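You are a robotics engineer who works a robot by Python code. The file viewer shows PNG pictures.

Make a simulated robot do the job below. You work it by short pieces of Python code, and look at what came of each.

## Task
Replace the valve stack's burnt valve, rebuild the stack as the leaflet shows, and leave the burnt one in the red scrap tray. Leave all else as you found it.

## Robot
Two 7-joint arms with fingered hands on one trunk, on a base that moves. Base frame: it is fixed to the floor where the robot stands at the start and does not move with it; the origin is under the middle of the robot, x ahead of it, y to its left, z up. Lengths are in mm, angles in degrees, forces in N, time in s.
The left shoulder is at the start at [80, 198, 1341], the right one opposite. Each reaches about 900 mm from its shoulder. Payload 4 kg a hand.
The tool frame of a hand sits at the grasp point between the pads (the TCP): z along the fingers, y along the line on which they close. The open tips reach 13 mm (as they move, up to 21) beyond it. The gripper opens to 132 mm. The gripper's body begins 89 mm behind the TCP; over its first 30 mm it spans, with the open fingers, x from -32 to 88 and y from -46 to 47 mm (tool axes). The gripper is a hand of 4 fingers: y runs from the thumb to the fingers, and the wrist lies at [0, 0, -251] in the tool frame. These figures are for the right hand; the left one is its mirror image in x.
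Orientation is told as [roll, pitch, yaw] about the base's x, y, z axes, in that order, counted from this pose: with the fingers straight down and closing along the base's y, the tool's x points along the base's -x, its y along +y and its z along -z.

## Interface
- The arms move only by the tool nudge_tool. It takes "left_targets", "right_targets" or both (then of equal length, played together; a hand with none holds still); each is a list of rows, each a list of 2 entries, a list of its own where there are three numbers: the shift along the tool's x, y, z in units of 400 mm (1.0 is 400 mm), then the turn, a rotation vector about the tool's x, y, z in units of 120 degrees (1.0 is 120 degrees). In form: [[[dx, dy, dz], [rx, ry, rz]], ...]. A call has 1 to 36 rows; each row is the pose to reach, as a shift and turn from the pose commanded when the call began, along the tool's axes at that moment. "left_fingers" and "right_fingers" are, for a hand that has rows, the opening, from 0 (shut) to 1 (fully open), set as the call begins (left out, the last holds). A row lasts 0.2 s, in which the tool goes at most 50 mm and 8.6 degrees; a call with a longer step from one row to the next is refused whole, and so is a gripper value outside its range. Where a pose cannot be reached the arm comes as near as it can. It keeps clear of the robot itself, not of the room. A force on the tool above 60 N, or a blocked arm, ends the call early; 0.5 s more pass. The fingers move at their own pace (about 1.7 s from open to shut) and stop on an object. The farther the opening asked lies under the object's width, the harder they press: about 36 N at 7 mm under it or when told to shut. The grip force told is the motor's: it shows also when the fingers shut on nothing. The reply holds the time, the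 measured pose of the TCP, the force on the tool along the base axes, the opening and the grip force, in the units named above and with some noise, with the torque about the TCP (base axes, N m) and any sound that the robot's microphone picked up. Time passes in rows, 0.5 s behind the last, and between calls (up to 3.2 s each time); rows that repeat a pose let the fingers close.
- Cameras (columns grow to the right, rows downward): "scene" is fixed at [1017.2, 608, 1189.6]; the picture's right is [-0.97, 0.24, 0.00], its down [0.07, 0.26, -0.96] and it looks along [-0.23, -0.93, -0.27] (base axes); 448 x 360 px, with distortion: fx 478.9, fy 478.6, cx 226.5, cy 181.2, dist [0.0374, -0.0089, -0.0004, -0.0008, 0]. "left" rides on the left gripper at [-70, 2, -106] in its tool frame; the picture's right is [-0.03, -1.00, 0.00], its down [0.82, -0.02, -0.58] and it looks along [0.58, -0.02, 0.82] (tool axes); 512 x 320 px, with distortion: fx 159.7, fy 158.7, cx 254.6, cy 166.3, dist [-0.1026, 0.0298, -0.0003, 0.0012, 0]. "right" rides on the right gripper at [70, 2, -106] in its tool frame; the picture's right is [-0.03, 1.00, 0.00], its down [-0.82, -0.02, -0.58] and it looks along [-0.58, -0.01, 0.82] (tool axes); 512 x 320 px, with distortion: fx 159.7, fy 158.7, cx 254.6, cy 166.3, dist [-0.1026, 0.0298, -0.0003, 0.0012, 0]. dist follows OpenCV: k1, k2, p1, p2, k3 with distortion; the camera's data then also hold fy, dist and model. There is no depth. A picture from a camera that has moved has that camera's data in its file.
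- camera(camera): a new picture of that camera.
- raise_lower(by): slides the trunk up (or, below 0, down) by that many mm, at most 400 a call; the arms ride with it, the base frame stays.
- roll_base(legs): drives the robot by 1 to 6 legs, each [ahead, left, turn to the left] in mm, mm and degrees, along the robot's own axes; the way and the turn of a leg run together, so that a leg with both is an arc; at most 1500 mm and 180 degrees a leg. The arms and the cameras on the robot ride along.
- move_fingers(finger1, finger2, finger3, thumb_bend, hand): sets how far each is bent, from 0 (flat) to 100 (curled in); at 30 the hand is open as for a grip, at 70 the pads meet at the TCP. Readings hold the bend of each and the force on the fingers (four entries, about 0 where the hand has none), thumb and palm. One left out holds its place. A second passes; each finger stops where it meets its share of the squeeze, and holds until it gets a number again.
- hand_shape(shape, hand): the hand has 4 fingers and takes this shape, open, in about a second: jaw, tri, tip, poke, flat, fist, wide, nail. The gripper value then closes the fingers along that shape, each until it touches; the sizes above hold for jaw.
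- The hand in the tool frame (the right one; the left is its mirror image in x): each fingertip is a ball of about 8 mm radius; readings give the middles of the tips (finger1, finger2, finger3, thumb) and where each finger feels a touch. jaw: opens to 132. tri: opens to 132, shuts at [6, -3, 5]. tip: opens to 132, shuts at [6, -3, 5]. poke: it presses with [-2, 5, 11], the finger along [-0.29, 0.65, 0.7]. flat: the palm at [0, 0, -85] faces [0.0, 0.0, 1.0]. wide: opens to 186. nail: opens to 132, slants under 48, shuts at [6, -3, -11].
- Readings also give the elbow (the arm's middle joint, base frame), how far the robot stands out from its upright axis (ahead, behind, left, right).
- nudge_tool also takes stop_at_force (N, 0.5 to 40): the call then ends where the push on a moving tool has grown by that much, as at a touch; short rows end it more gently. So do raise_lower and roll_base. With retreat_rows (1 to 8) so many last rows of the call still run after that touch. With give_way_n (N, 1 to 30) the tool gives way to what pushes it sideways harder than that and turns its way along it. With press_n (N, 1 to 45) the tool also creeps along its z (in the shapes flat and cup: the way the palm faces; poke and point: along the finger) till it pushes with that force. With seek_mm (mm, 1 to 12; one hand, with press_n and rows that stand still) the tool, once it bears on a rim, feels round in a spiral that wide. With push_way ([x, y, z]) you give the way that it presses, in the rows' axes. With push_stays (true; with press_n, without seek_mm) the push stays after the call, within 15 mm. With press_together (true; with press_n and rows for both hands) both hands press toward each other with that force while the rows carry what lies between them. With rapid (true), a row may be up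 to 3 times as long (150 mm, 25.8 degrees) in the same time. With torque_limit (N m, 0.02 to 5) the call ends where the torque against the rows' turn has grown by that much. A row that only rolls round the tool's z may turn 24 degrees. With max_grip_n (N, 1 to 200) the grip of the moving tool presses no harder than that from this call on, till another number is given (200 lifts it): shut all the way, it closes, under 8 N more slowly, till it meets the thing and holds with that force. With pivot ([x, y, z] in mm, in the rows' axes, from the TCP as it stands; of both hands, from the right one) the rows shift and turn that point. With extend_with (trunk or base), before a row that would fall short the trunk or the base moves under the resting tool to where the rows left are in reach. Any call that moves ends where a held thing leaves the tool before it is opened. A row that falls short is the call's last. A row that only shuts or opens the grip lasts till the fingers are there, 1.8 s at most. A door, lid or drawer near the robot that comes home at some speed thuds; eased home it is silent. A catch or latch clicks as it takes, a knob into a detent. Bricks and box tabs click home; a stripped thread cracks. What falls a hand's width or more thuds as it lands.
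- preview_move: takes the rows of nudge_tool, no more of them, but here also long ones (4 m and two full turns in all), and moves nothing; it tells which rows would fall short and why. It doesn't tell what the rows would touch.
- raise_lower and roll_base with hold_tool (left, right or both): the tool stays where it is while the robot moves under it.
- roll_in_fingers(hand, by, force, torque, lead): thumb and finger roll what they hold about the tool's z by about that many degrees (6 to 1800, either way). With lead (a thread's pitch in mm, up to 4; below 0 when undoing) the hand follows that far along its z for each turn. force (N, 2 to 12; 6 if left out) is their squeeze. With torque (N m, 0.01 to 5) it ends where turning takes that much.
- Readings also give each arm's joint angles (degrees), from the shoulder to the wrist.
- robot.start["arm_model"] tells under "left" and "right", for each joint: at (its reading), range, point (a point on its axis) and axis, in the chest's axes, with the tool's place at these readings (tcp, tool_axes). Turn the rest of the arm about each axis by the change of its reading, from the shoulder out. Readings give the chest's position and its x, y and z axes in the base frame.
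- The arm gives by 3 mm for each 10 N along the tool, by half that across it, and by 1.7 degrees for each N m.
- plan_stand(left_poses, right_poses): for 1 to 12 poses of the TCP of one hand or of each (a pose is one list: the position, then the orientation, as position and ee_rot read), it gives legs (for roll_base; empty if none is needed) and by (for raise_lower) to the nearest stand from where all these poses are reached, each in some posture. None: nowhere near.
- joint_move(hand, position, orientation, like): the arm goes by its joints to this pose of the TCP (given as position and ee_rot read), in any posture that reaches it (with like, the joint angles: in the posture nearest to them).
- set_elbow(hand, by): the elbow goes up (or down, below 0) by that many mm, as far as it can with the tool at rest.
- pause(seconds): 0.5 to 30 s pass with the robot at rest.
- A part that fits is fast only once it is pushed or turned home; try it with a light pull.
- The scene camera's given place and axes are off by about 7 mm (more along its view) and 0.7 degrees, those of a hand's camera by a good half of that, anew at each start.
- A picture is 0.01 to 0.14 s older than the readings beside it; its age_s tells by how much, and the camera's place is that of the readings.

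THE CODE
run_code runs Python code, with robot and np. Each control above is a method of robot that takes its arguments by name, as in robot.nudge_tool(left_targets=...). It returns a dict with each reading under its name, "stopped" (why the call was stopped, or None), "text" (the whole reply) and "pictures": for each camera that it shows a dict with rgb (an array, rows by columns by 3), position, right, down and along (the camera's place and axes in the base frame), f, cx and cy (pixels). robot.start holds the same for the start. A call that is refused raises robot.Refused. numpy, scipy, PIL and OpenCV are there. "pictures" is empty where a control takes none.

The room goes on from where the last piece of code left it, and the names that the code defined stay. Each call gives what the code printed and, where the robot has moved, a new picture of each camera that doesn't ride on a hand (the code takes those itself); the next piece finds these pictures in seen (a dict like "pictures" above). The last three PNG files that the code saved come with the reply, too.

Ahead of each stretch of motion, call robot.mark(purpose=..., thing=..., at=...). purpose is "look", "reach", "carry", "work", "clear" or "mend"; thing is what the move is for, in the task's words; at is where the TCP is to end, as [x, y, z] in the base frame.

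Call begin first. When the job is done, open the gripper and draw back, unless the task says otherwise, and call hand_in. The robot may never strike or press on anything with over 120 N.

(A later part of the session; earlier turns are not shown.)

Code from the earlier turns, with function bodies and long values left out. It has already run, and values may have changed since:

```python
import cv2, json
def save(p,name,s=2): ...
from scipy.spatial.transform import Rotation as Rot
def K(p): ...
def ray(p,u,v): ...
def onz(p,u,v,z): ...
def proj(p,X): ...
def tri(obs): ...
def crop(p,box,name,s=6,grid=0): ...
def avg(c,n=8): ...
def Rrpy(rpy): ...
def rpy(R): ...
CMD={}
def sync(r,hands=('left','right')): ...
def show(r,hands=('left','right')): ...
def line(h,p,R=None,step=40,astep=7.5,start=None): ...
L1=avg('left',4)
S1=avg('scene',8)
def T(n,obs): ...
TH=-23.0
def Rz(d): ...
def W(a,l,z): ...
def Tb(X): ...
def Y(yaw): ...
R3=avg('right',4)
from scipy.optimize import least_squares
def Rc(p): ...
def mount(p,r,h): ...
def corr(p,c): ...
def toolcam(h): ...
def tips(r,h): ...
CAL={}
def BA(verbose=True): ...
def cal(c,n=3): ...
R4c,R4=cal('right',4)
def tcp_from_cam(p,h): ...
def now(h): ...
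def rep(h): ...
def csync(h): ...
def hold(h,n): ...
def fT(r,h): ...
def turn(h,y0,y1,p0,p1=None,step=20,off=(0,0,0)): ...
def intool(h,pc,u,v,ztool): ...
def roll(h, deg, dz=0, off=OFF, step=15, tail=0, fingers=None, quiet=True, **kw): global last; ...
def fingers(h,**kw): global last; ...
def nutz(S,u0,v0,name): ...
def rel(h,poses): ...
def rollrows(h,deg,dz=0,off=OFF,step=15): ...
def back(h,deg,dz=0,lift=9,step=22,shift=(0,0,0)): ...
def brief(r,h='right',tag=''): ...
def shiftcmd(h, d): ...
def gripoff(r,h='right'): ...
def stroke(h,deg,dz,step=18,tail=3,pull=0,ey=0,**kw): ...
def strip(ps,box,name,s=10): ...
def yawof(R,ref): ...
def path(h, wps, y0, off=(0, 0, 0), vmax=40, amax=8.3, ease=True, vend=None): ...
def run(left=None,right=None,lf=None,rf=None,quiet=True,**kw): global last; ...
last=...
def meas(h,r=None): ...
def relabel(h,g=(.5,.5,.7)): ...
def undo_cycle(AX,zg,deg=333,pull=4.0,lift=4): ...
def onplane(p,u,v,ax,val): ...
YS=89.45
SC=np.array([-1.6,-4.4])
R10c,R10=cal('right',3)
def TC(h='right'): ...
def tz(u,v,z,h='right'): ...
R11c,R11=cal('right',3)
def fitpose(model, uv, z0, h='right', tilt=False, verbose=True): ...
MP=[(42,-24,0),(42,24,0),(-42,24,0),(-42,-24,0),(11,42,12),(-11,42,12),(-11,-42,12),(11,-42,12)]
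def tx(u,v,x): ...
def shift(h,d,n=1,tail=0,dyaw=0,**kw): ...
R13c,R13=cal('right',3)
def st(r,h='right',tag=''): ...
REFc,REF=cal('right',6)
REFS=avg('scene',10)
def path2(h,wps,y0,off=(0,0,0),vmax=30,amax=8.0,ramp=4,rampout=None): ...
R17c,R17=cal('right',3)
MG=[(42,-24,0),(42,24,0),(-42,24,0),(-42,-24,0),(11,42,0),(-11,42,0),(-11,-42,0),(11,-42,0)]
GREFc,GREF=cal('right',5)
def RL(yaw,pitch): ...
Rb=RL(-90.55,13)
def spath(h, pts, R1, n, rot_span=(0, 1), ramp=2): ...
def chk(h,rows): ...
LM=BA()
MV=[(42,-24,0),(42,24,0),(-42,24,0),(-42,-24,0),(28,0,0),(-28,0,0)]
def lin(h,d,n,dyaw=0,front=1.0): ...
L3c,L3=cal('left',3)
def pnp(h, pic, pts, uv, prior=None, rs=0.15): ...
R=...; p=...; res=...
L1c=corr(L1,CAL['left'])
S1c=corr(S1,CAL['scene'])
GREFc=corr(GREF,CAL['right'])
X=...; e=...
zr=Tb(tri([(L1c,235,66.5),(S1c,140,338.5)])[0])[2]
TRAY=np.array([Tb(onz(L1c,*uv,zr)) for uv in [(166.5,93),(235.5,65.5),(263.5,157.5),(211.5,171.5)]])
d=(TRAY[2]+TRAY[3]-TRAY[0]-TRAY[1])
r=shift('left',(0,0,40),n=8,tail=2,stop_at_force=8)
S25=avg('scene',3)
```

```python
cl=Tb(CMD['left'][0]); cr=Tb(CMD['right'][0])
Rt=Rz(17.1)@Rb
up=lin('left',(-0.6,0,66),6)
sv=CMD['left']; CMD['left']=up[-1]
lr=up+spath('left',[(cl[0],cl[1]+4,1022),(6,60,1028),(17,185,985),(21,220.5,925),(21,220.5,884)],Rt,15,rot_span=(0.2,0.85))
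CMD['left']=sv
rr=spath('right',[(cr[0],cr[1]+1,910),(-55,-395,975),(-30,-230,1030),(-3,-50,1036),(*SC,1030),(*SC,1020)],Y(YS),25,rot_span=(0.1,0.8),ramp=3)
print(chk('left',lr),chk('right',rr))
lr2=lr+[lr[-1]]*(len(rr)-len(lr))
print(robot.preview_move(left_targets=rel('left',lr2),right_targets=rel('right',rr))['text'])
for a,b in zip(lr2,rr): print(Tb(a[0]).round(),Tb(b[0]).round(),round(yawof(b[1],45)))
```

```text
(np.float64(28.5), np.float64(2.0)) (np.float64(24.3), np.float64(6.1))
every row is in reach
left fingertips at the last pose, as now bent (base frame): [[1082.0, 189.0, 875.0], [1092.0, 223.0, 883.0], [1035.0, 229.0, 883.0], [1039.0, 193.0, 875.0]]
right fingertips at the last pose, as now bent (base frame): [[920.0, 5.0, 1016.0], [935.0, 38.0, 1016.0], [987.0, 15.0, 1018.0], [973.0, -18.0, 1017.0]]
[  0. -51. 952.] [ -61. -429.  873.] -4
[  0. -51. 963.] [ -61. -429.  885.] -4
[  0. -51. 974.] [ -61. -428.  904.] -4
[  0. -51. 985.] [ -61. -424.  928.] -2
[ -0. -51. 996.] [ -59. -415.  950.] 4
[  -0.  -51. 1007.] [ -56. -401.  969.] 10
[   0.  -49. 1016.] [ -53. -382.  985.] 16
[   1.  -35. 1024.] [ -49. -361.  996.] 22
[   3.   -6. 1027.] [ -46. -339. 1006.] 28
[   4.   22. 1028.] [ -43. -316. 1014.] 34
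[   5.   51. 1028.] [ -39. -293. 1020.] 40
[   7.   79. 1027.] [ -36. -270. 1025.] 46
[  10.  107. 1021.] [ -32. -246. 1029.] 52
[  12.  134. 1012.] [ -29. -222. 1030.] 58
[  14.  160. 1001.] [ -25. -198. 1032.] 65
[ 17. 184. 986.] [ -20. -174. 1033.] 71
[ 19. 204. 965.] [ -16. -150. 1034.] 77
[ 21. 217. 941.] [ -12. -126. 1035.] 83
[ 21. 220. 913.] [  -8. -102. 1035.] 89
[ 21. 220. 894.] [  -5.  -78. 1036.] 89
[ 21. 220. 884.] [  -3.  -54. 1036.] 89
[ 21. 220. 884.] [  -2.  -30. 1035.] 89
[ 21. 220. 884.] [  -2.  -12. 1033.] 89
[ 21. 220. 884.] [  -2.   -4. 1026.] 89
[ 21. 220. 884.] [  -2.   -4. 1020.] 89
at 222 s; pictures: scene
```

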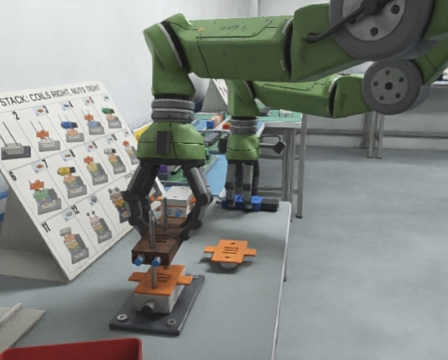

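```python
up=lin('left',(-0.6,0,72),6)
sv=CMD['left']; CMD['left']=up[-1]
lr=up+spath('left',[(cl[0],cl[1]+4,1027),(6,60,1032),(17,185,987),(21,220.5,925),(21,220.5,884)],Rt,15,rot_span=(0.2,0.85))
CMD['left']=sv
r=run(left=lr,right=rr); st(r,'left'); st(r,'right'); print(r['right_joint angles'],r['chest position'])
L4c,L4=cal('left',2); save(L4,'a.png',2)
R25c,R25=cal('right',4); save(R25,'b.png',2)
S25=avg('scene',3); save(S25,'c.png',2)
```

```text
t 228.4 None cmd [ 21.  220.5 884. ] read [ 20.88 219.29 883.7 ] cam [ 20.24 218.91 885.76] [ -0.38  13.21 -73.71] F [ 0.54  0.01 -0.3 ] T [-0.06 -0.04 -0.02] ff [23.9, 23.8, 22.9, 0.1, 24.8, 0.0] w 33.5
 t 228.4 None cmd [  -1.6   -4.4 1020. ] read [  -2.5    -5.62 1021.4 ] cam [  -0.93   -4.74 1022.14] [ 0.1  -0.12 89.82] F [ 0.49 -0.12 -1.7 ] T [0.06 0.03 0.01] ff [22.0, 22.7, 22.1, 0.1, 22.5, 0.1] w 43.0
[-28.4, 14.9, 43.5, 50.5, 126.6, 139.4, -25.8] [457.3, 183.3, 1428.8]
at 228 s; pictures: scene, a.png, b.png, c.png
```

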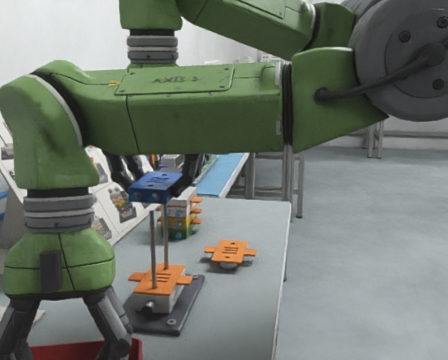

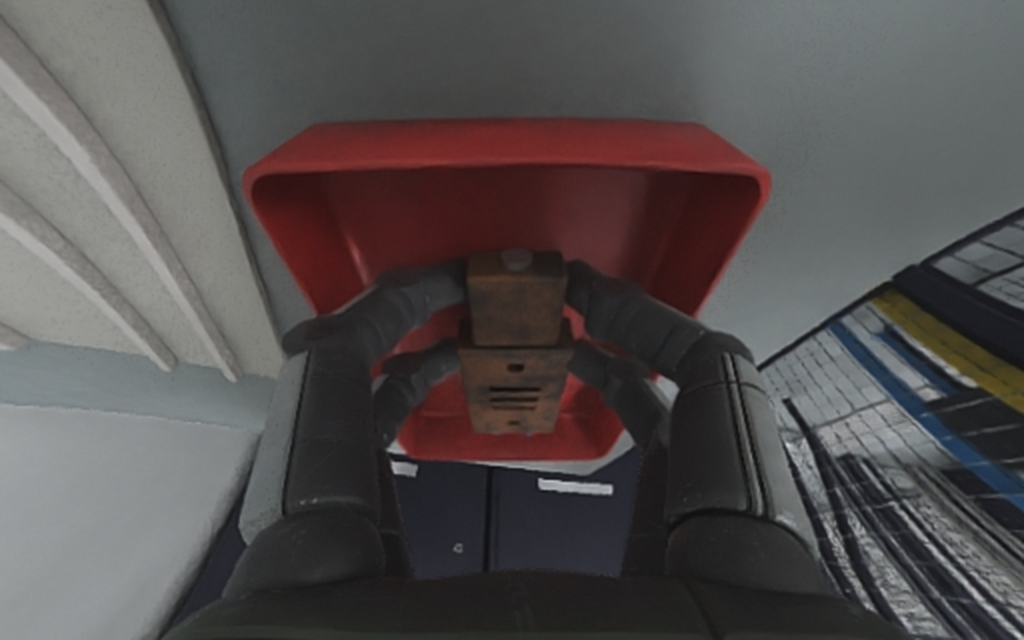

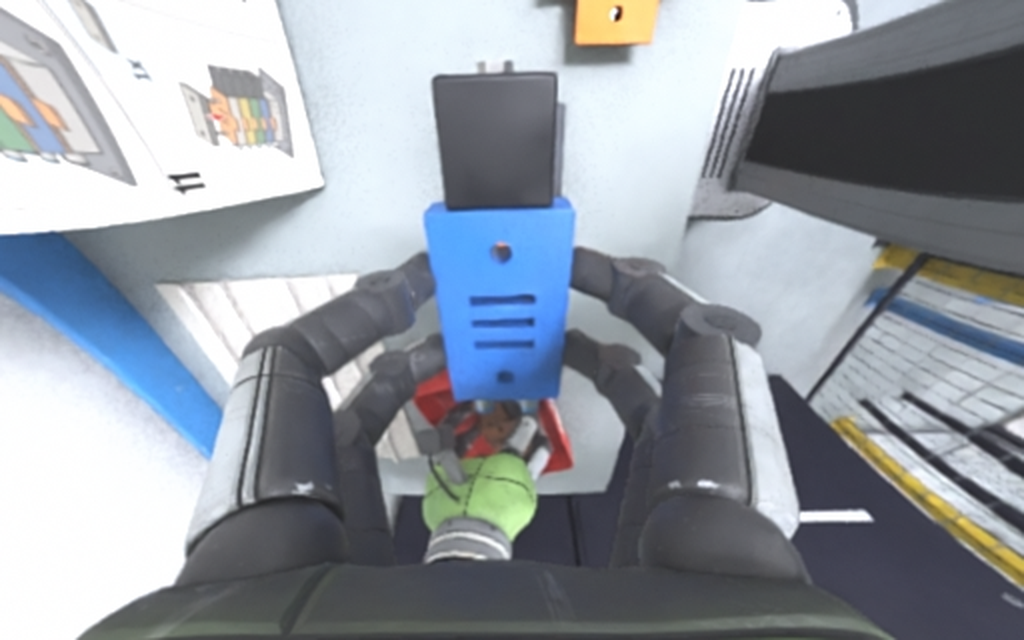

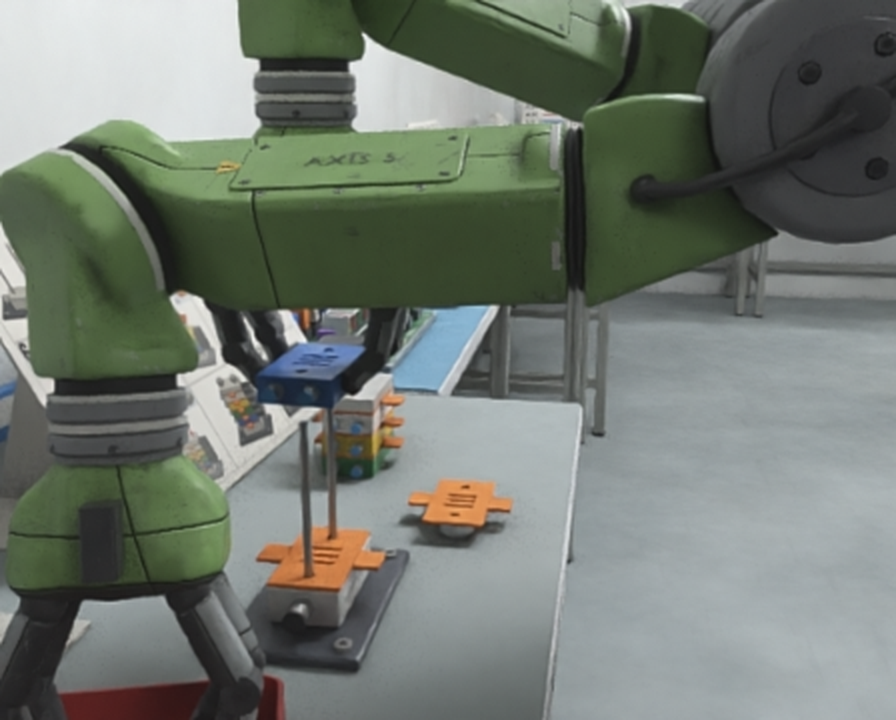

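```python
r=shift('left',(0,0,-20),n=8,stop_at_force=3); st(r,'left'); print(r.get('left_touch'))
```

```text
t 230.2 stopped in row 7 (left hand): the force on the tool changed by as much as was asked; the commanded pose now lies on the row's line, as far along as the tool got cmd [ 21.   220.5  873.25] read [ 21.85 219.05 872.7 ] cam [ 21.34 219.5  873.76] [ -0.4   13.21 -73.62] F [ 0.22 -0.01 -0.8 ] T [-0.06 -0.05 -0.01] ff [24.3, 24.0, 22.8, 0.0, 25.2, 0.1] w 33.9
[[-19.3, 17.2, 4.5], [18.0, 24.4, 4.9], [19.2, -24.3, 5.4], [-18.1, -17.2, 4.4]]
at 230 s; pictures: scene
```

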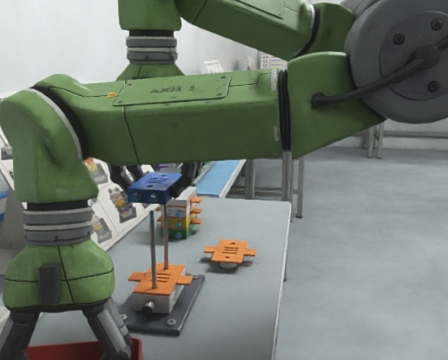

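```python
robot.mark(purpose='clear',thing='burnt valve',at=W(-60,215,1110).tolist())
cl=Tb(CMD['left'][0])
lr=[(CMD['left'][0]+[0,0,0.7],CMD['left'][1])]*3+spath('left',[(cl[0],cl[1],925),(0,220,1020),(-60,215,1110)],Y(-90),9,rot_span=(0.25,1))
print(chk('left',lr))
r=run(left=lr,lf=0.47); st(r,'left'); st(r,'right')
L5c,L5=cal('left',2); save(L5,'a.png',2)
R25c,R25=cal('right',6); crop(R25,(0,0,340,220),'b.png',4,10)
S25=avg('scene',8); strip([REFS,S25],(118,150,190,235),'c.png',10)
```

```text
(np.float64(36.9), np.float64(4.0))
 t 234.9 None cmd [ -60.  215. 1110.] read [ -61.84  213.51 1110.7 ] cam [ -62.87  212.22 1112.39] [  0.08  -0.01 -90.02] F [-0.66  0.26 -0.3 ] T [ 0.02 -0.01  0.  ] ff [0.0, 0.0, 0.1, 0.1, 0.0, 0.0] w 62.6
 t 234.9 None cmd [  -1.6   -4.4 1020. ] read [  -1.51   -4.12 1020.7 ] cam [  -0.9    -4.21 1020.89] [ 0.08 -0.16 89.85] F [ 0.34  0.47 -1.1 ] T [ 0.02 -0.04  0.01] ff [22.0, 22.6, 22.2, 0.0, 22.5, 0.0] w 43.0
at 235 s; pictures: scene, a.png, b.png, c.png
```

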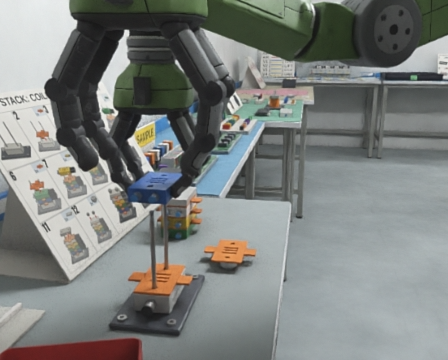

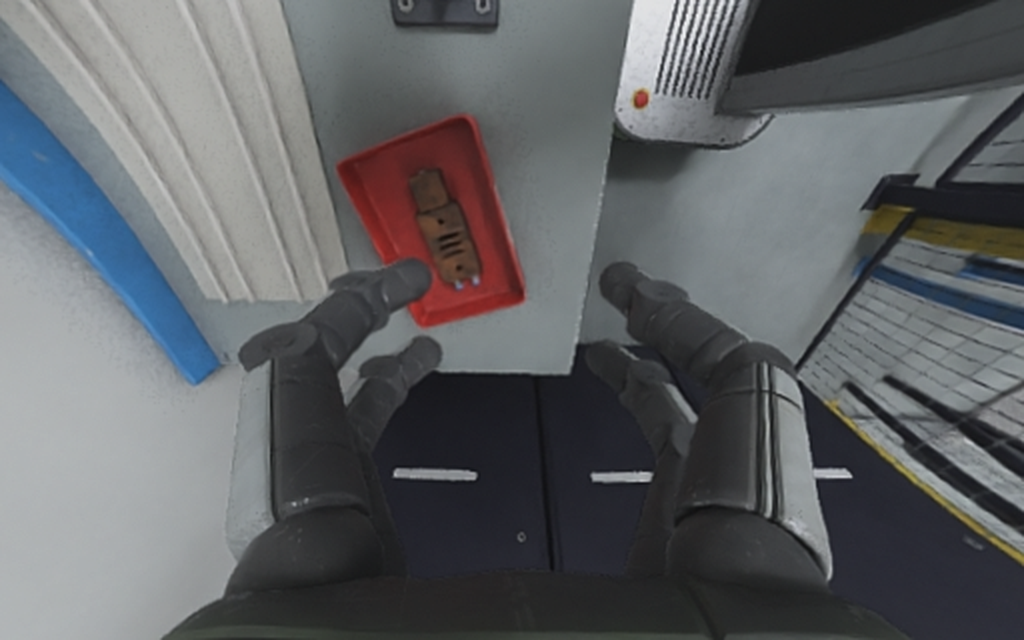

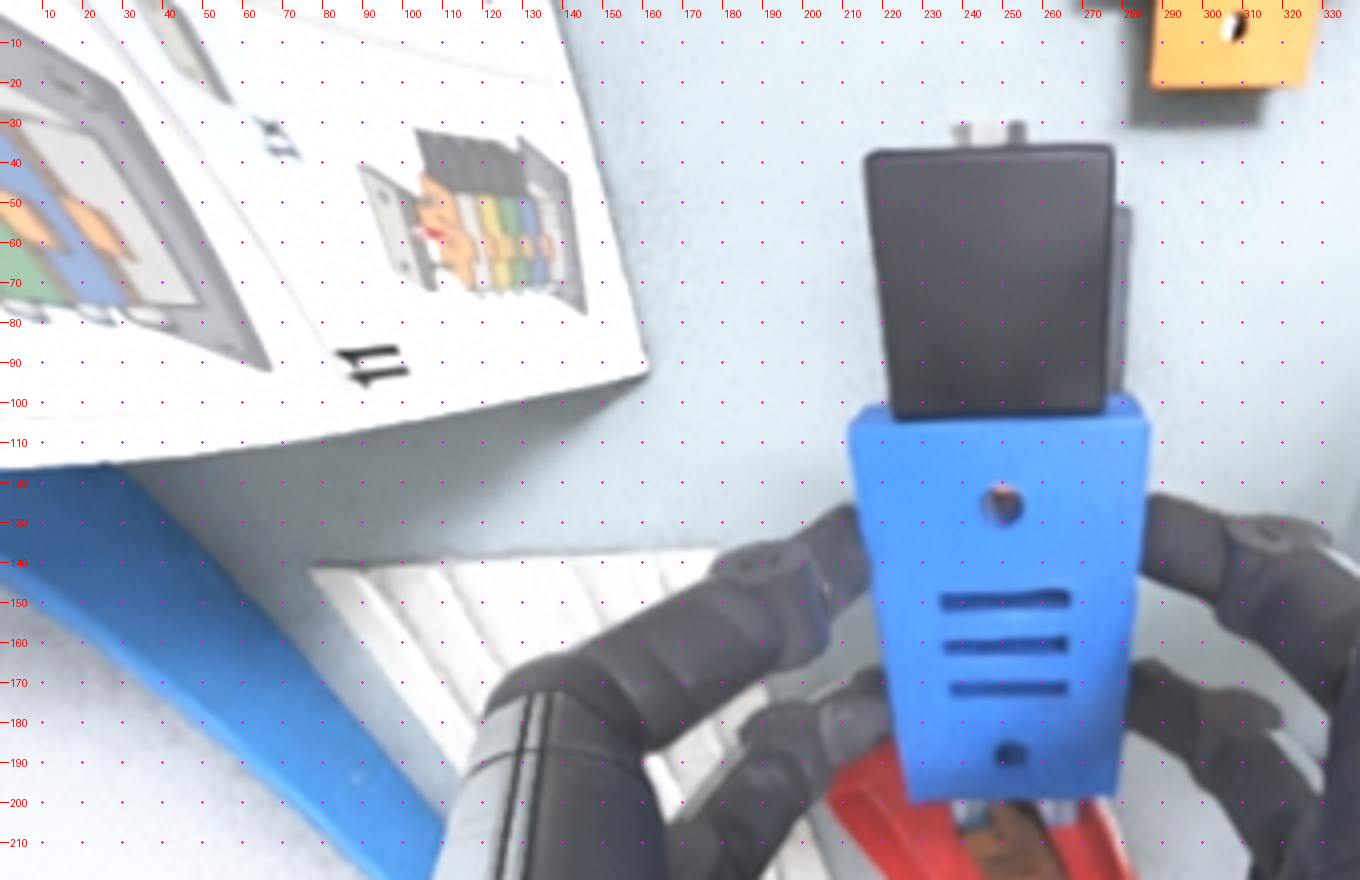

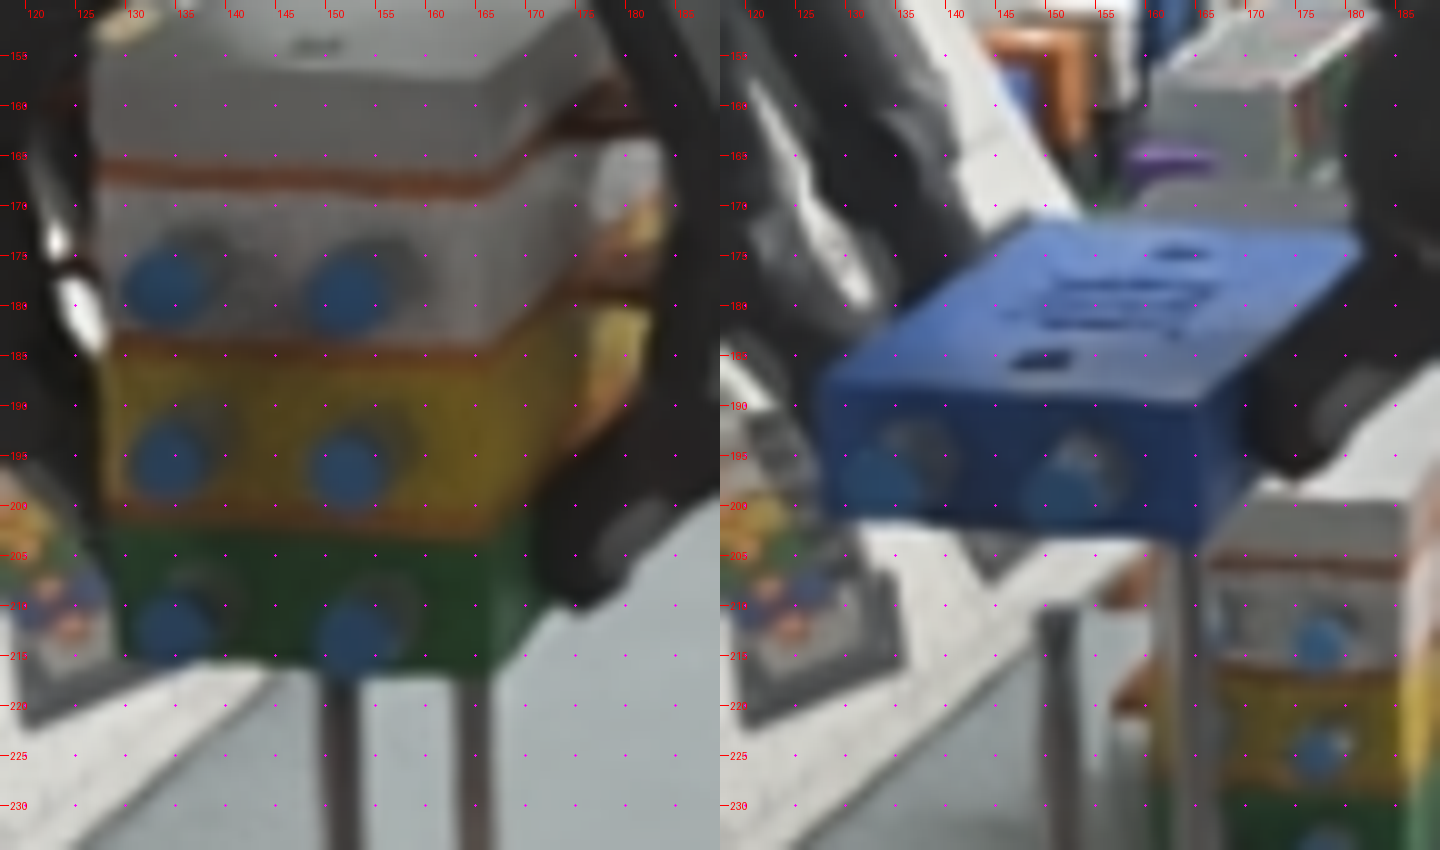

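```python
def gray(p): return cv2.cvtColor(np.asarray(p['rgb']).astype(np.uint8),cv2.COLOR_RGB2GRAY).astype(np.float32)
def rays(p,uv):
    n=cv2.undistortPointsIter(np.array(uv,float).reshape(-1,1,2),K(p),np.array(p['dist']),None,None,(3,60,1e-9))[:,0]
    d=n[:,:1]*np.array(p['right'])+n[:,1:]*np.array(p['down'])+np.array(p['along']); return d
def camat(p,R,h='right'):
    q=dict(TC(h)); q['position']=p+R@q['position']
    for k in ('right','down','along'): q[k]=R@q[k]
    return q
def onpl(cam,uv,pl):
    n,c=pl; d=rays(cam,uv); t=(c-n@cam['position'])/(d@n); return cam['position']+d*t[:,None]
def plane(a0,tilt,yaw):
    n=Rz(TH+yaw)@np.array([-np.sin(np.radians(tilt)),0,np.cos(np.radians(tilt))]); return n,n@W(a0,-60,850)
def track(ref,cref,new,cnew,pl,pts,w=7,sr=6):
    gr,gn=gray(ref),gray(new); out=[]
    X=onpl(cref,pts,pl); uv=proj(cnew,X)
    for Xk,(u,v) in zip(X,uv):
        iu,iv=int(round(u)),int(round(v))
        if not(w+sr<=iu<512-w-sr and w+sr<=iv<320-w-sr): continue
        g=np.mgrid[iv-w:iv+w+1,iu-w:iu+w+1]; q=np.stack([g[1].ravel(),g[0].ravel()],1).astype(float)
        m=proj(cref,onpl(cnew,q,pl)).reshape(2*w+1,2*w+1,2).astype(np.float32)
        if m.min()<1: continue
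        T_=cv2.remap(gr,m[...,0],m[...,1],cv2.INTER_CUBIC)
        s=cv2.matchTemplate(gn[iv-w-sr:iv+w+sr+1,iu-w-sr:iu+w+sr+1],T_,cv2.TM_CCOEFF_NORMED)
        j,i=np.unravel_index(s.argmax(),s.shape)
        if s.max()<0.85 or not(0<i<2*sr and 0<j<2*sr): continue
        A=np.array([[1,x,y,x*x,x*y,y*y] for y in(-1,0,1) for x in(-1,0,1)],float); c=np.linalg.lstsq(A,s[j-1:j+2,i-1:i+2].ravel(),rcond=None)[0]
        d=np.linalg.solve([[2*c[3],c[4]],[c[4],2*c[5]]],-c[1:3])
        if np.abs(d).max()>1: continue
        out.append((Xk,np.array([u+i-sr+d[0],v+j-sr+d[1]])))
    return out
def feats(pic,poly,n=40):
    m=np.zeros((320,512),np.uint8); cv2.fillPoly(m,[np.array(poly,np.int32)],255)
    return cv2.goodFeaturesToTrack(gray(pic),n,0.04,5,mask=m,blockSize=5)[:,0]
# reference poses from the stack's own features
PLATE=[(SC[0]+a,SC[1]+l,982.5) for a,l in [(24,-42),(-24,-42),(-24,42),(24,42)]]
def stk(a,l,z): 
    v=Rz(-0.55)@np.array([a,l,0]); return (SC[0]+v[0],SC[1]+v[1],z)
pR10=pnp('right',R10,[stk(24,-42,982.5),stk(-24,-42,982.5),stk(-24,42,982.5),stk(24,42,982.5),stk(-42,-11,970.5),stk(-42,11,970.5),stk(42,11,970.5),stk(42,-11,970.5)],[(208.3,106),(278.3,103.5),(274,192.3),(224.5,193),(296,136),(293.2,157.7),(203,160.8),(197.8,139)])
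print('R10',Tb(pR10[0]),rpy(pR10[1]),pR10[2])
F10=feats(R10,[(8,8),(122,8),(148,100),(8,132)])
PL=plane(155,60,0)
def fitplane(pairs):
    global PL
    x=np.array([155,60,0.])
    for it in range(3):
        obs=[]
        for pic,(p,R) in pairs:
            c0=camat(*pR10[:2]); t=track(R10,c0,pic,camat(p,R),plane(*x),F10,sr=9)
            if len(t): obs.append((camat(p,R),proj(c0,np.array([a for a,b in t])),np.array([b for a,b in t])))
        s=least_squares(lambda x:np.concatenate([(proj(c,onpl(c0,u0,plane(*x)))-u).ravel() for c,u0,u in obs]),x,loss='soft_l1'); x=s.x
        print(x,[len(o[1]) for o in obs],np.sqrt(np.mean(s.fun**2)))
    PL=plane(*x)
fitplane([(pic,tcp_from_cam(pic,'right')) for pic in (R3,R4,R17,R11,R25,GREF)])
def locate(pic,ref=None,pref=None,F=None,rs=0.06):
    ref=ref or R10; pref=pref or pR10[:2]; F=F10 if F is None else F
    p0,R0_=tcp_from_cam(pic,'right'); dR=pref[1]@tcp_from_cam(ref,'right')[1].T; R0_=dR@R0_; x=np.zeros(6)
    for it in range(2):
        cur=lambda x:(p0+x[:3],Rot.from_rotvec(np.radians(x[3:])).as_matrix()@R0_)
        t=track(ref,camat(*pref),pic,camat(*cur(x)),PL,F); X=np.array([a for a,b in t]); uv=np.array([b for a,b in t])
        s=least_squares(lambda x:np.concatenate([(proj(camat(*cur(x)),X)-uv).ravel()/0.3,x[:3]/2,x[3:]/rs]),x,loss='soft_l1',f_scale=1.5); x=s.x
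    return cur(x)+(len(t),float(np.sqrt(np.mean((s.fun[:-6]*.3)**2))))
for n,pic in (('REF',REF),('GREF',GREF),('R11',R11),('R13',R13),('R25',R25)):
    p,R,k,e=locate(pic); print(n,Tb(p),rpy(R),k,round(e,2),'reported',Tb(tcp_from_cam(pic,'right')[0]))
crop(R25,(200,90,300,215),'a.png',9,5)
```

```text
R10 [ -5.09  -6.4  990.18] [ 0.09 -0.09 66.65] [ 0.2 -0.4  0.3 -0.3 -0.5 -0.4  0.1 -0.1 -0.1  0.6 -0.1  0.6 -0.  -0.3 -0.1  0.4]
[139.79  60.44  -3.91] [29, 35, 19, 8, 37, 37] 1.8600969475827034
[134.09  57.89  -4.8 ] [26, 33, 18, 11, 36, 37] 1.4489014142706351
[133.27  57.31  -3.92] [30, 33, 18, 11, 35, 34] 1.4386824767428044
REF [  -2.71   -3.97 1003.86] [ 0.36 -0.19 66.64] 37 0.1 reported [  -3.28   -3.69 1004.34]
GREF [ -1.19 -22.26 974.98] [ 0.16 -0.09 66.57] 37 0.1 reported [ -0.86 -21.68 974.58]
R11 [  3.35  -4.07 922.92] [-0.    0.01 66.48] 11 0.28 reported [  2.    -4.29 924.88]
R13 [  0.22  -4.22 921.57] [ 0.08 -0.03 66.58] 9 0.36 reported [ -1.66  -3.27 924.11]
R25 [  -1.96   -5.38 1020.55] [ 0.11 -0.2  66.69] 37 0.09 reported [  -0.9    -4.21 1020.89]
at 235 s; pictures: a.png
```

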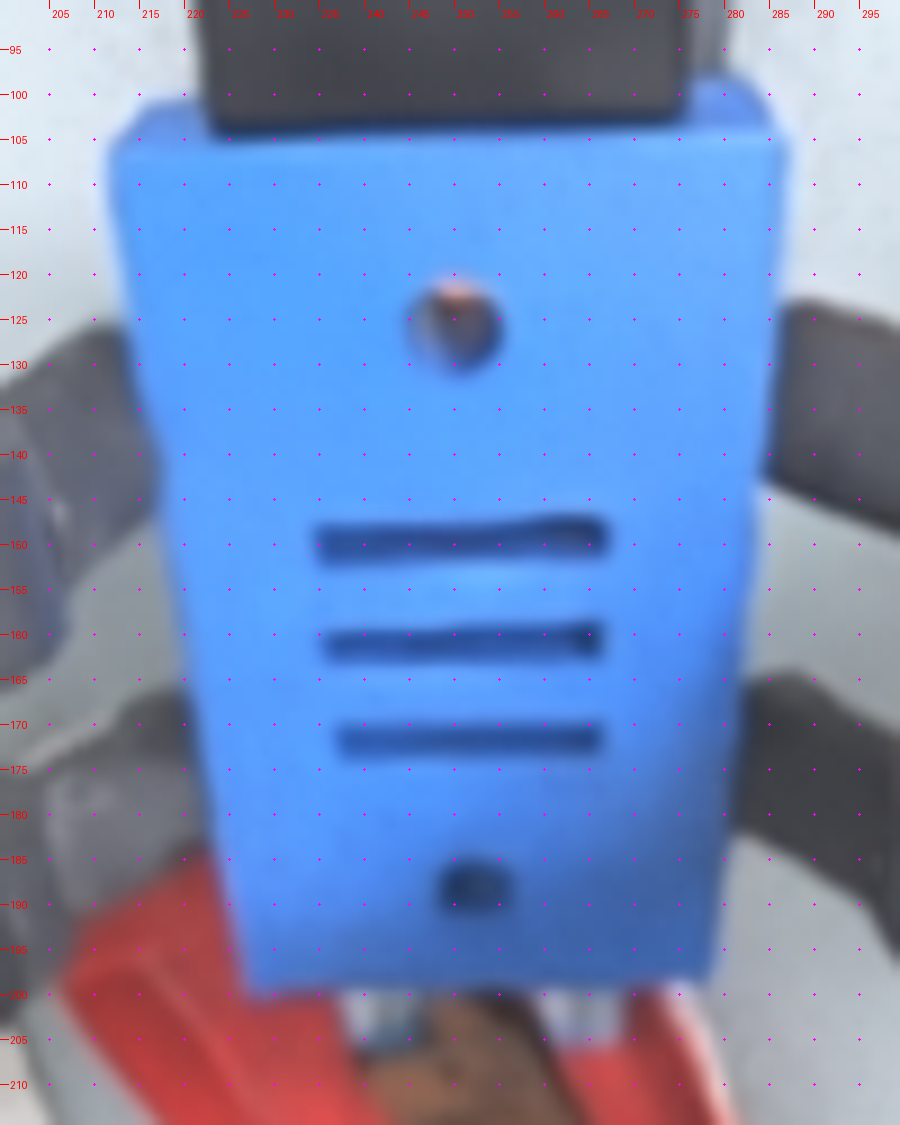

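```python
def objw(pose,x,dz=0):
    p,R=pose[:2]; Ro=R@Rz(x[3]); c=p+R@np.array([x[0],x[1],x[2]+dz])
    return Tb(c),Tb(c+Ro@np.array([28,0,0])),Tb(c+Ro@np.array([-28,0,0]))
crop(REF,(160,120,345,280),'a.png',7,5); crop(GREF,(195,115,315,220),'b.png',10,5)
xs=fitpose(MV,[(211.3,107),(287.6,105),(278.8,198.8),(227,200),(250.2,126),(252.4,188)],0)
print('spare',objw(locate(R25),xs,18))
xp=fitpose(MP[:4]+[(28,0,0),(-28,0,0)],[(170.7,155),(317,150),(291,262.7),(217,264.7),(245.7,183.7),(252.5,254.3)],-60)
print('pack',objw(locate(REF),xp,75))
xg=fitpose(MG,[(216.3,130),(283,128),(277.5,208),(229.5,209),(302.5,163),(299,183.3),(206.5,186.5),(201,166.5)],4)
print('gasket',objw(locate(GREF),xg,1.5))
```

```text
pose [-0.54  0.68 -2.56  0.52] res [-0.3 -0.2  0.3 -0.1  0.1 -0.2 -0.  -0.6 -0.1  0.7  0.   0.1]
spare (array([  -2.67,   -4.78, 1005.11]), array([  -3.07,  -32.78, 1005.01]), array([  -2.27,   23.21, 1005.21]))
pose [ -0.55   0.68 -59.88  -0.51] res [-0.1 -0.   0.2 -0.4 -0.3  0.1  0.1 -0.6 -0.1  0.8  0.2 -0.1]
pack (array([ -3.48,  -3.37, 988.75]), array([ -3.4 , -31.37, 988.65]), array([ -3.55,  24.63, 988.84]))
pose [-18.22   0.29   2.1   -0.2 ] res [-0.7  0.6  0.4  0.2 -0.1 -1.   0.6 -0.9  0.3  0.6  0.3  0.4 -0.3 -0.4 -0.4  0. ]
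gasket (array([ -1.35,  -4.04, 971.41]), array([ -1.46, -32.04, 971.36]), array([ -1.24,  23.96, 971.45]))
at 235 s; pictures: a.png, b.png
```

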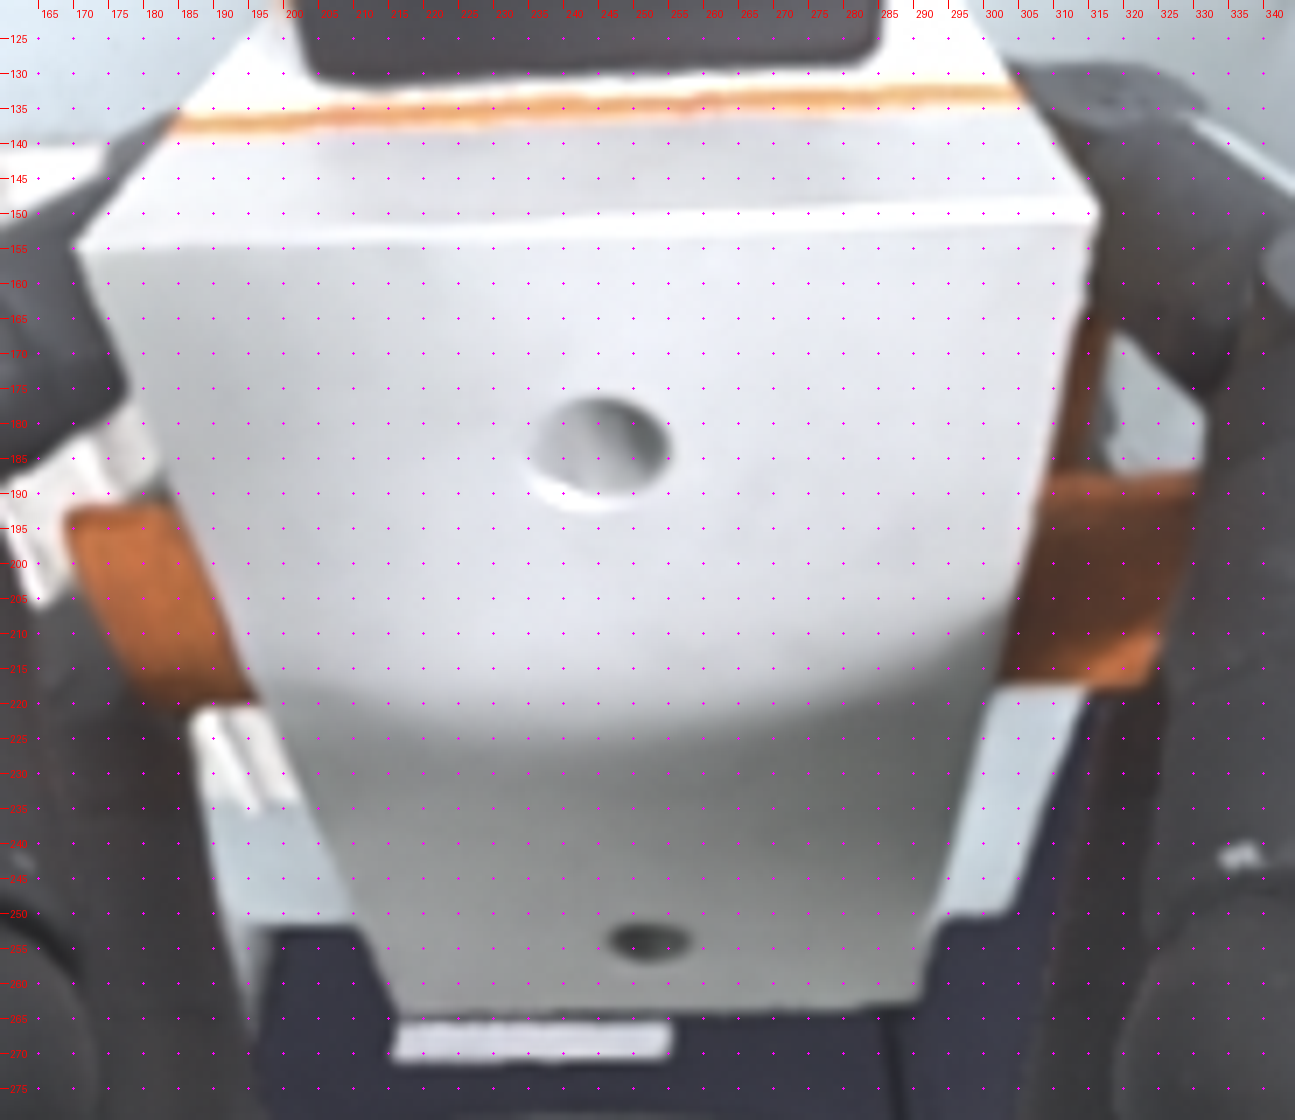

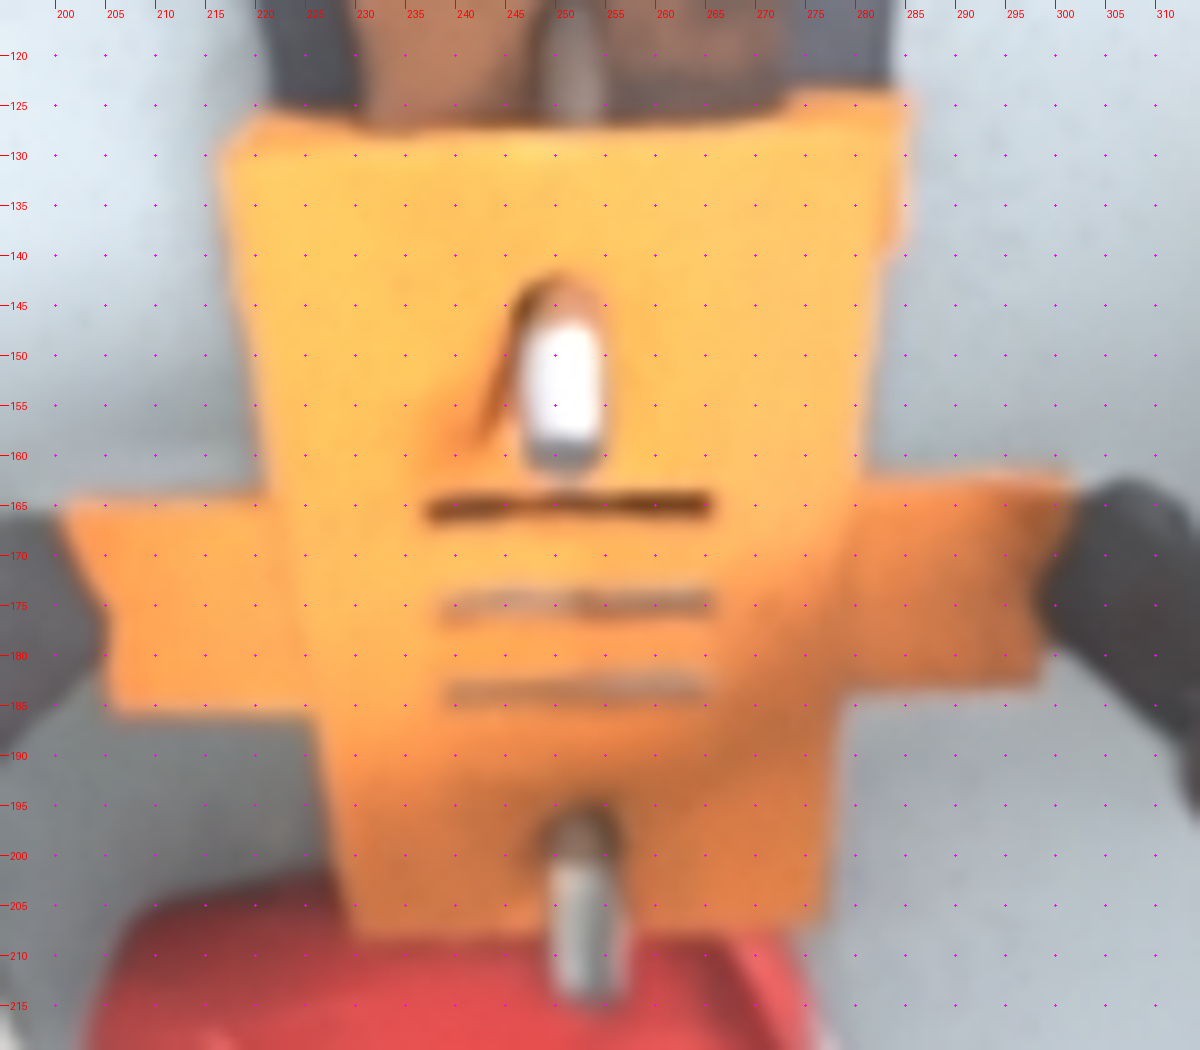

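```python
robot.mark(purpose='carry',thing='spare valve',at=W(*SC,903).tolist())
rows=lin('right',(0,0.7,-36),12,front=6,dyaw=0.2); rows+=[rows[-1]]*2
r=run(right=rows,stop_at_force=4); st(r)
R26c,R26=cal('right',3); crop(R26,(200,90,300,215),'a.png',8,5); p,R,k,e=locate(R26); print(objw((p,R),xs,18),k,e)
S26=avg('scene',3); crop(S26,(118,170,200,250),'c.png',10,5)
```

```text
t 238.6 None cmd [ -1.6  -3.7 984. ] read [ -0.5   -2.93 987.  ] cam [ -0.64  -4.15 989.06] [ 0.14 -0.13 89.78] F [-0.37  0.16 -1.35] T [ 0.   -0.05  0.01] ff [22.1, 22.6, 22.2, 0.1, 22.5, 0.0] w 43.0
(array([ -1.8 ,  -3.79, 972.19]), array([ -2.24, -31.78, 972.11]), array([ -1.37,  24.21, 972.26])) 36 0.06932095814150323
at 239 s; pictures: scene, a.png, c.png
```

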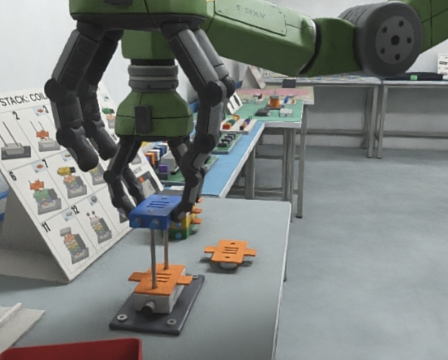

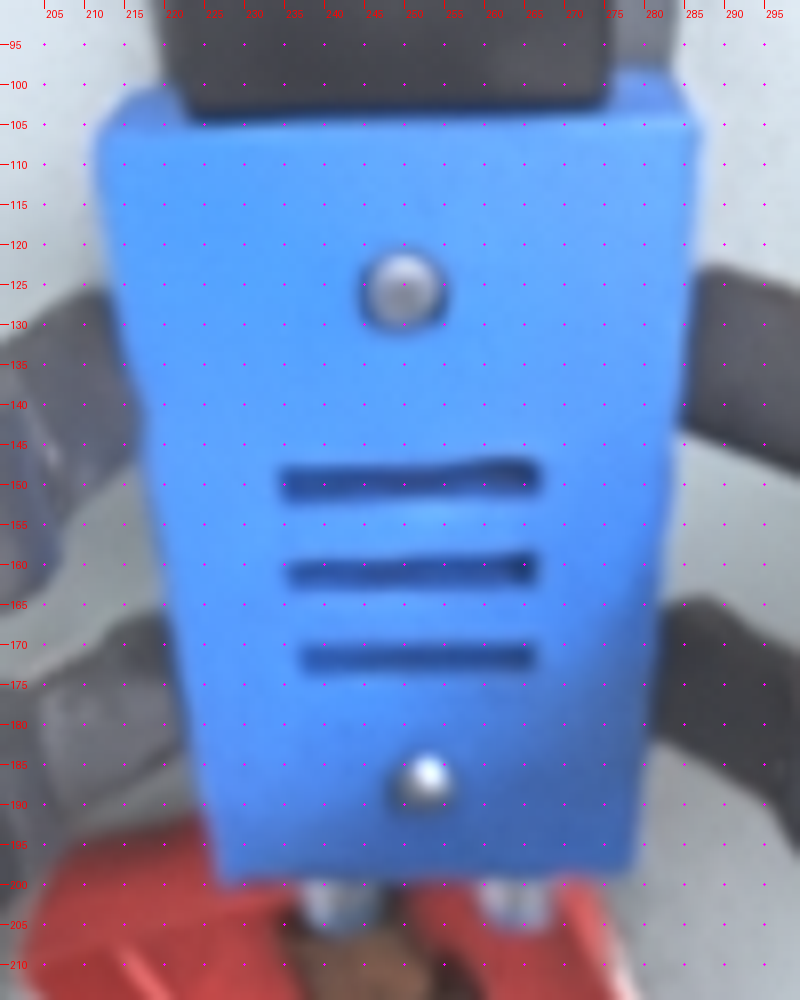

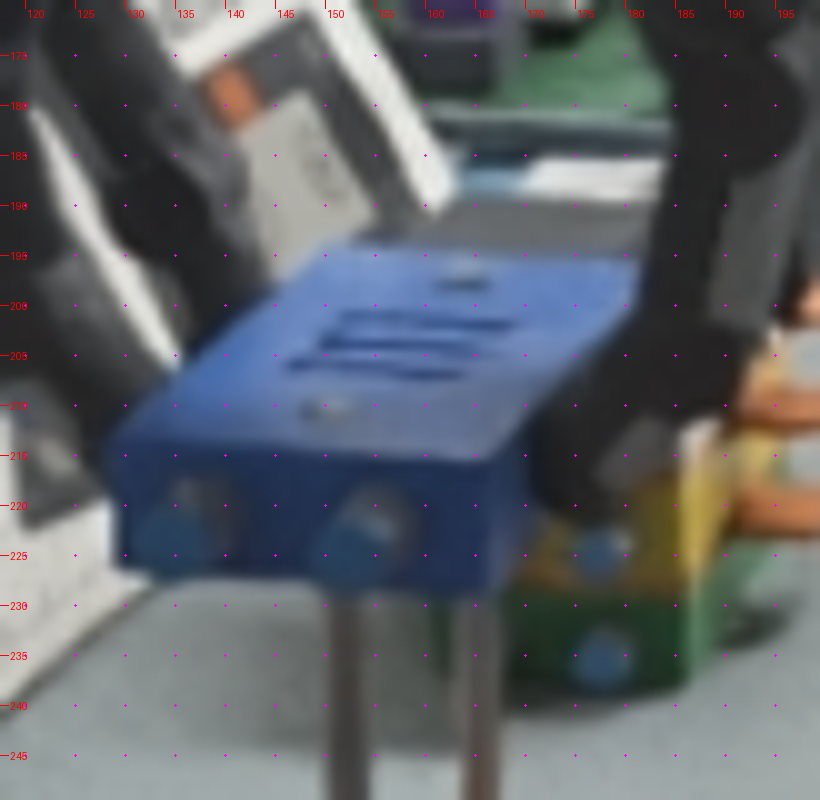

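```python
r=shift('right',(-1.0,0,-89),n=18,stop_at_force=5); st(r); print(r.get('right_touch'))
R27c,R27=cal('right',3); crop(R27,(180,70,320,260),'a.png',5,5)
S27=avg('scene',4); crop(S27,(105,175,215,320),'c.png',7,5)
```

```text
t 242.9 stopped in row 18 (right hand): the force on the tool changed by as much as was asked; the commanded pose now lies on the row's line, as far along as the tool got cmd [ -2.51  -3.7  902.91] read [ -1.35  -2.96 903.3 ] cam [ -1.57  -3.97 902.64] [ 0.13 -0.12 89.67] F [ 0.17 -0.15  0.4 ] T [-0.03 -0.    0.01] ff [23.3, 22.8, 23.1, 0.0, 23.0, 0.1] w 42.9
[[17.7, 23.3, 4.3], [-18.2, 23.7, 3.0], [-17.7, -23.7, 3.7], [17.7, -24.3, 4.8]]
at 243 s; pictures: scene, a.png, c.png
```

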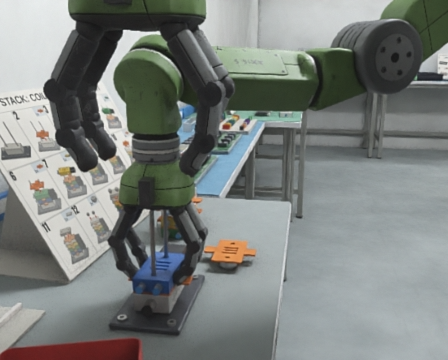

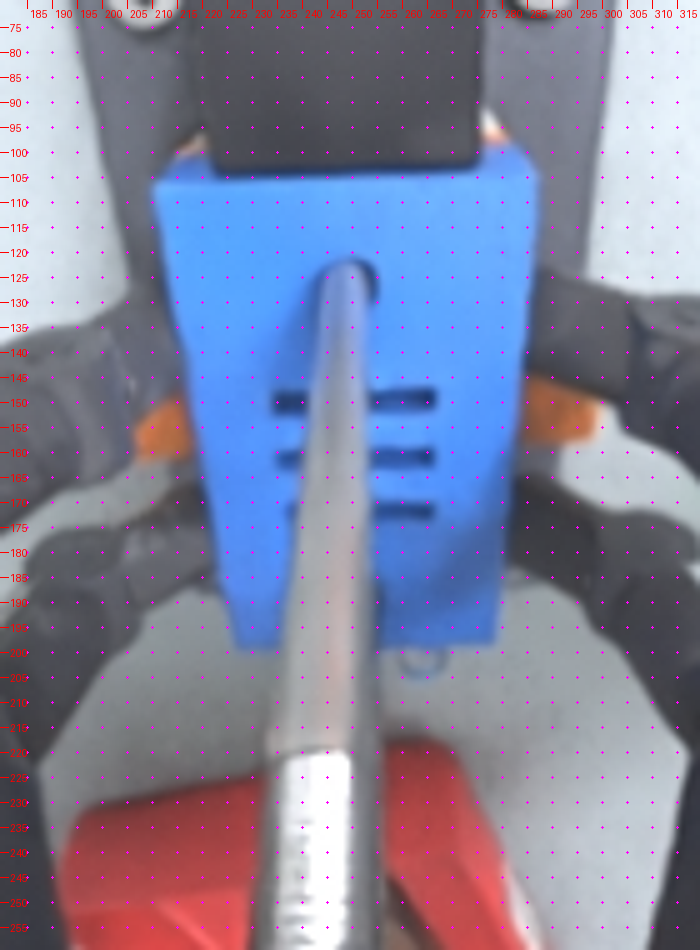

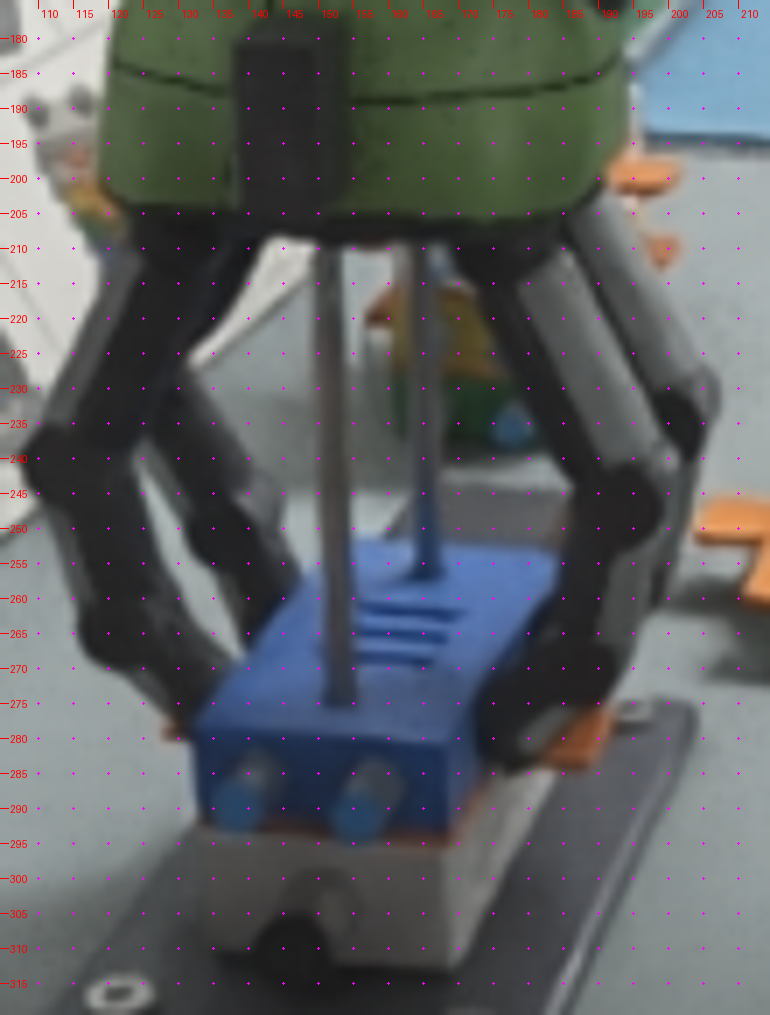

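```python
robot.mark(purpose='reach',thing='gasket',at=W(-75,-171,871).tolist())
c=Tb(CMD['right'][0])
rows=[(CMD['right'][0]+[0,0,1.0],CMD['right'][1])]*3+spath('right',[(c[0],c[1]-3,925),(-8,-70,945),(-62,-155,925),(-75.5,-171,892)],Y(YS),11)
print(chk('right',rows))
r=run(right=rows,rf=0.76); st(r)
R28c,R28=cal('right',3); crop(R28,(185,95,325,225),'a.png',8,5)
S28=avg('scene',4); crop(S28,(105,175,275,320),'c.png',6,5)
```

```text
(np.float64(26.1), np.float64(0.0))
 t 246.1 None cmd [ -75.5 -171.   892. ] read [ -73.92 -171.62  890.4 ] cam [ -73.73 -172.05  891.62] [ 0.07 -0.18 89.73] F [-0.07 -0.35 -0.5 ] T [ 0.01 -0.01  0.04] ff [0.0, 0.0, 0.0, 0.0, 0.0, 0.0] w 97.9
at 246 s; pictures: scene, a.png, c.png
```

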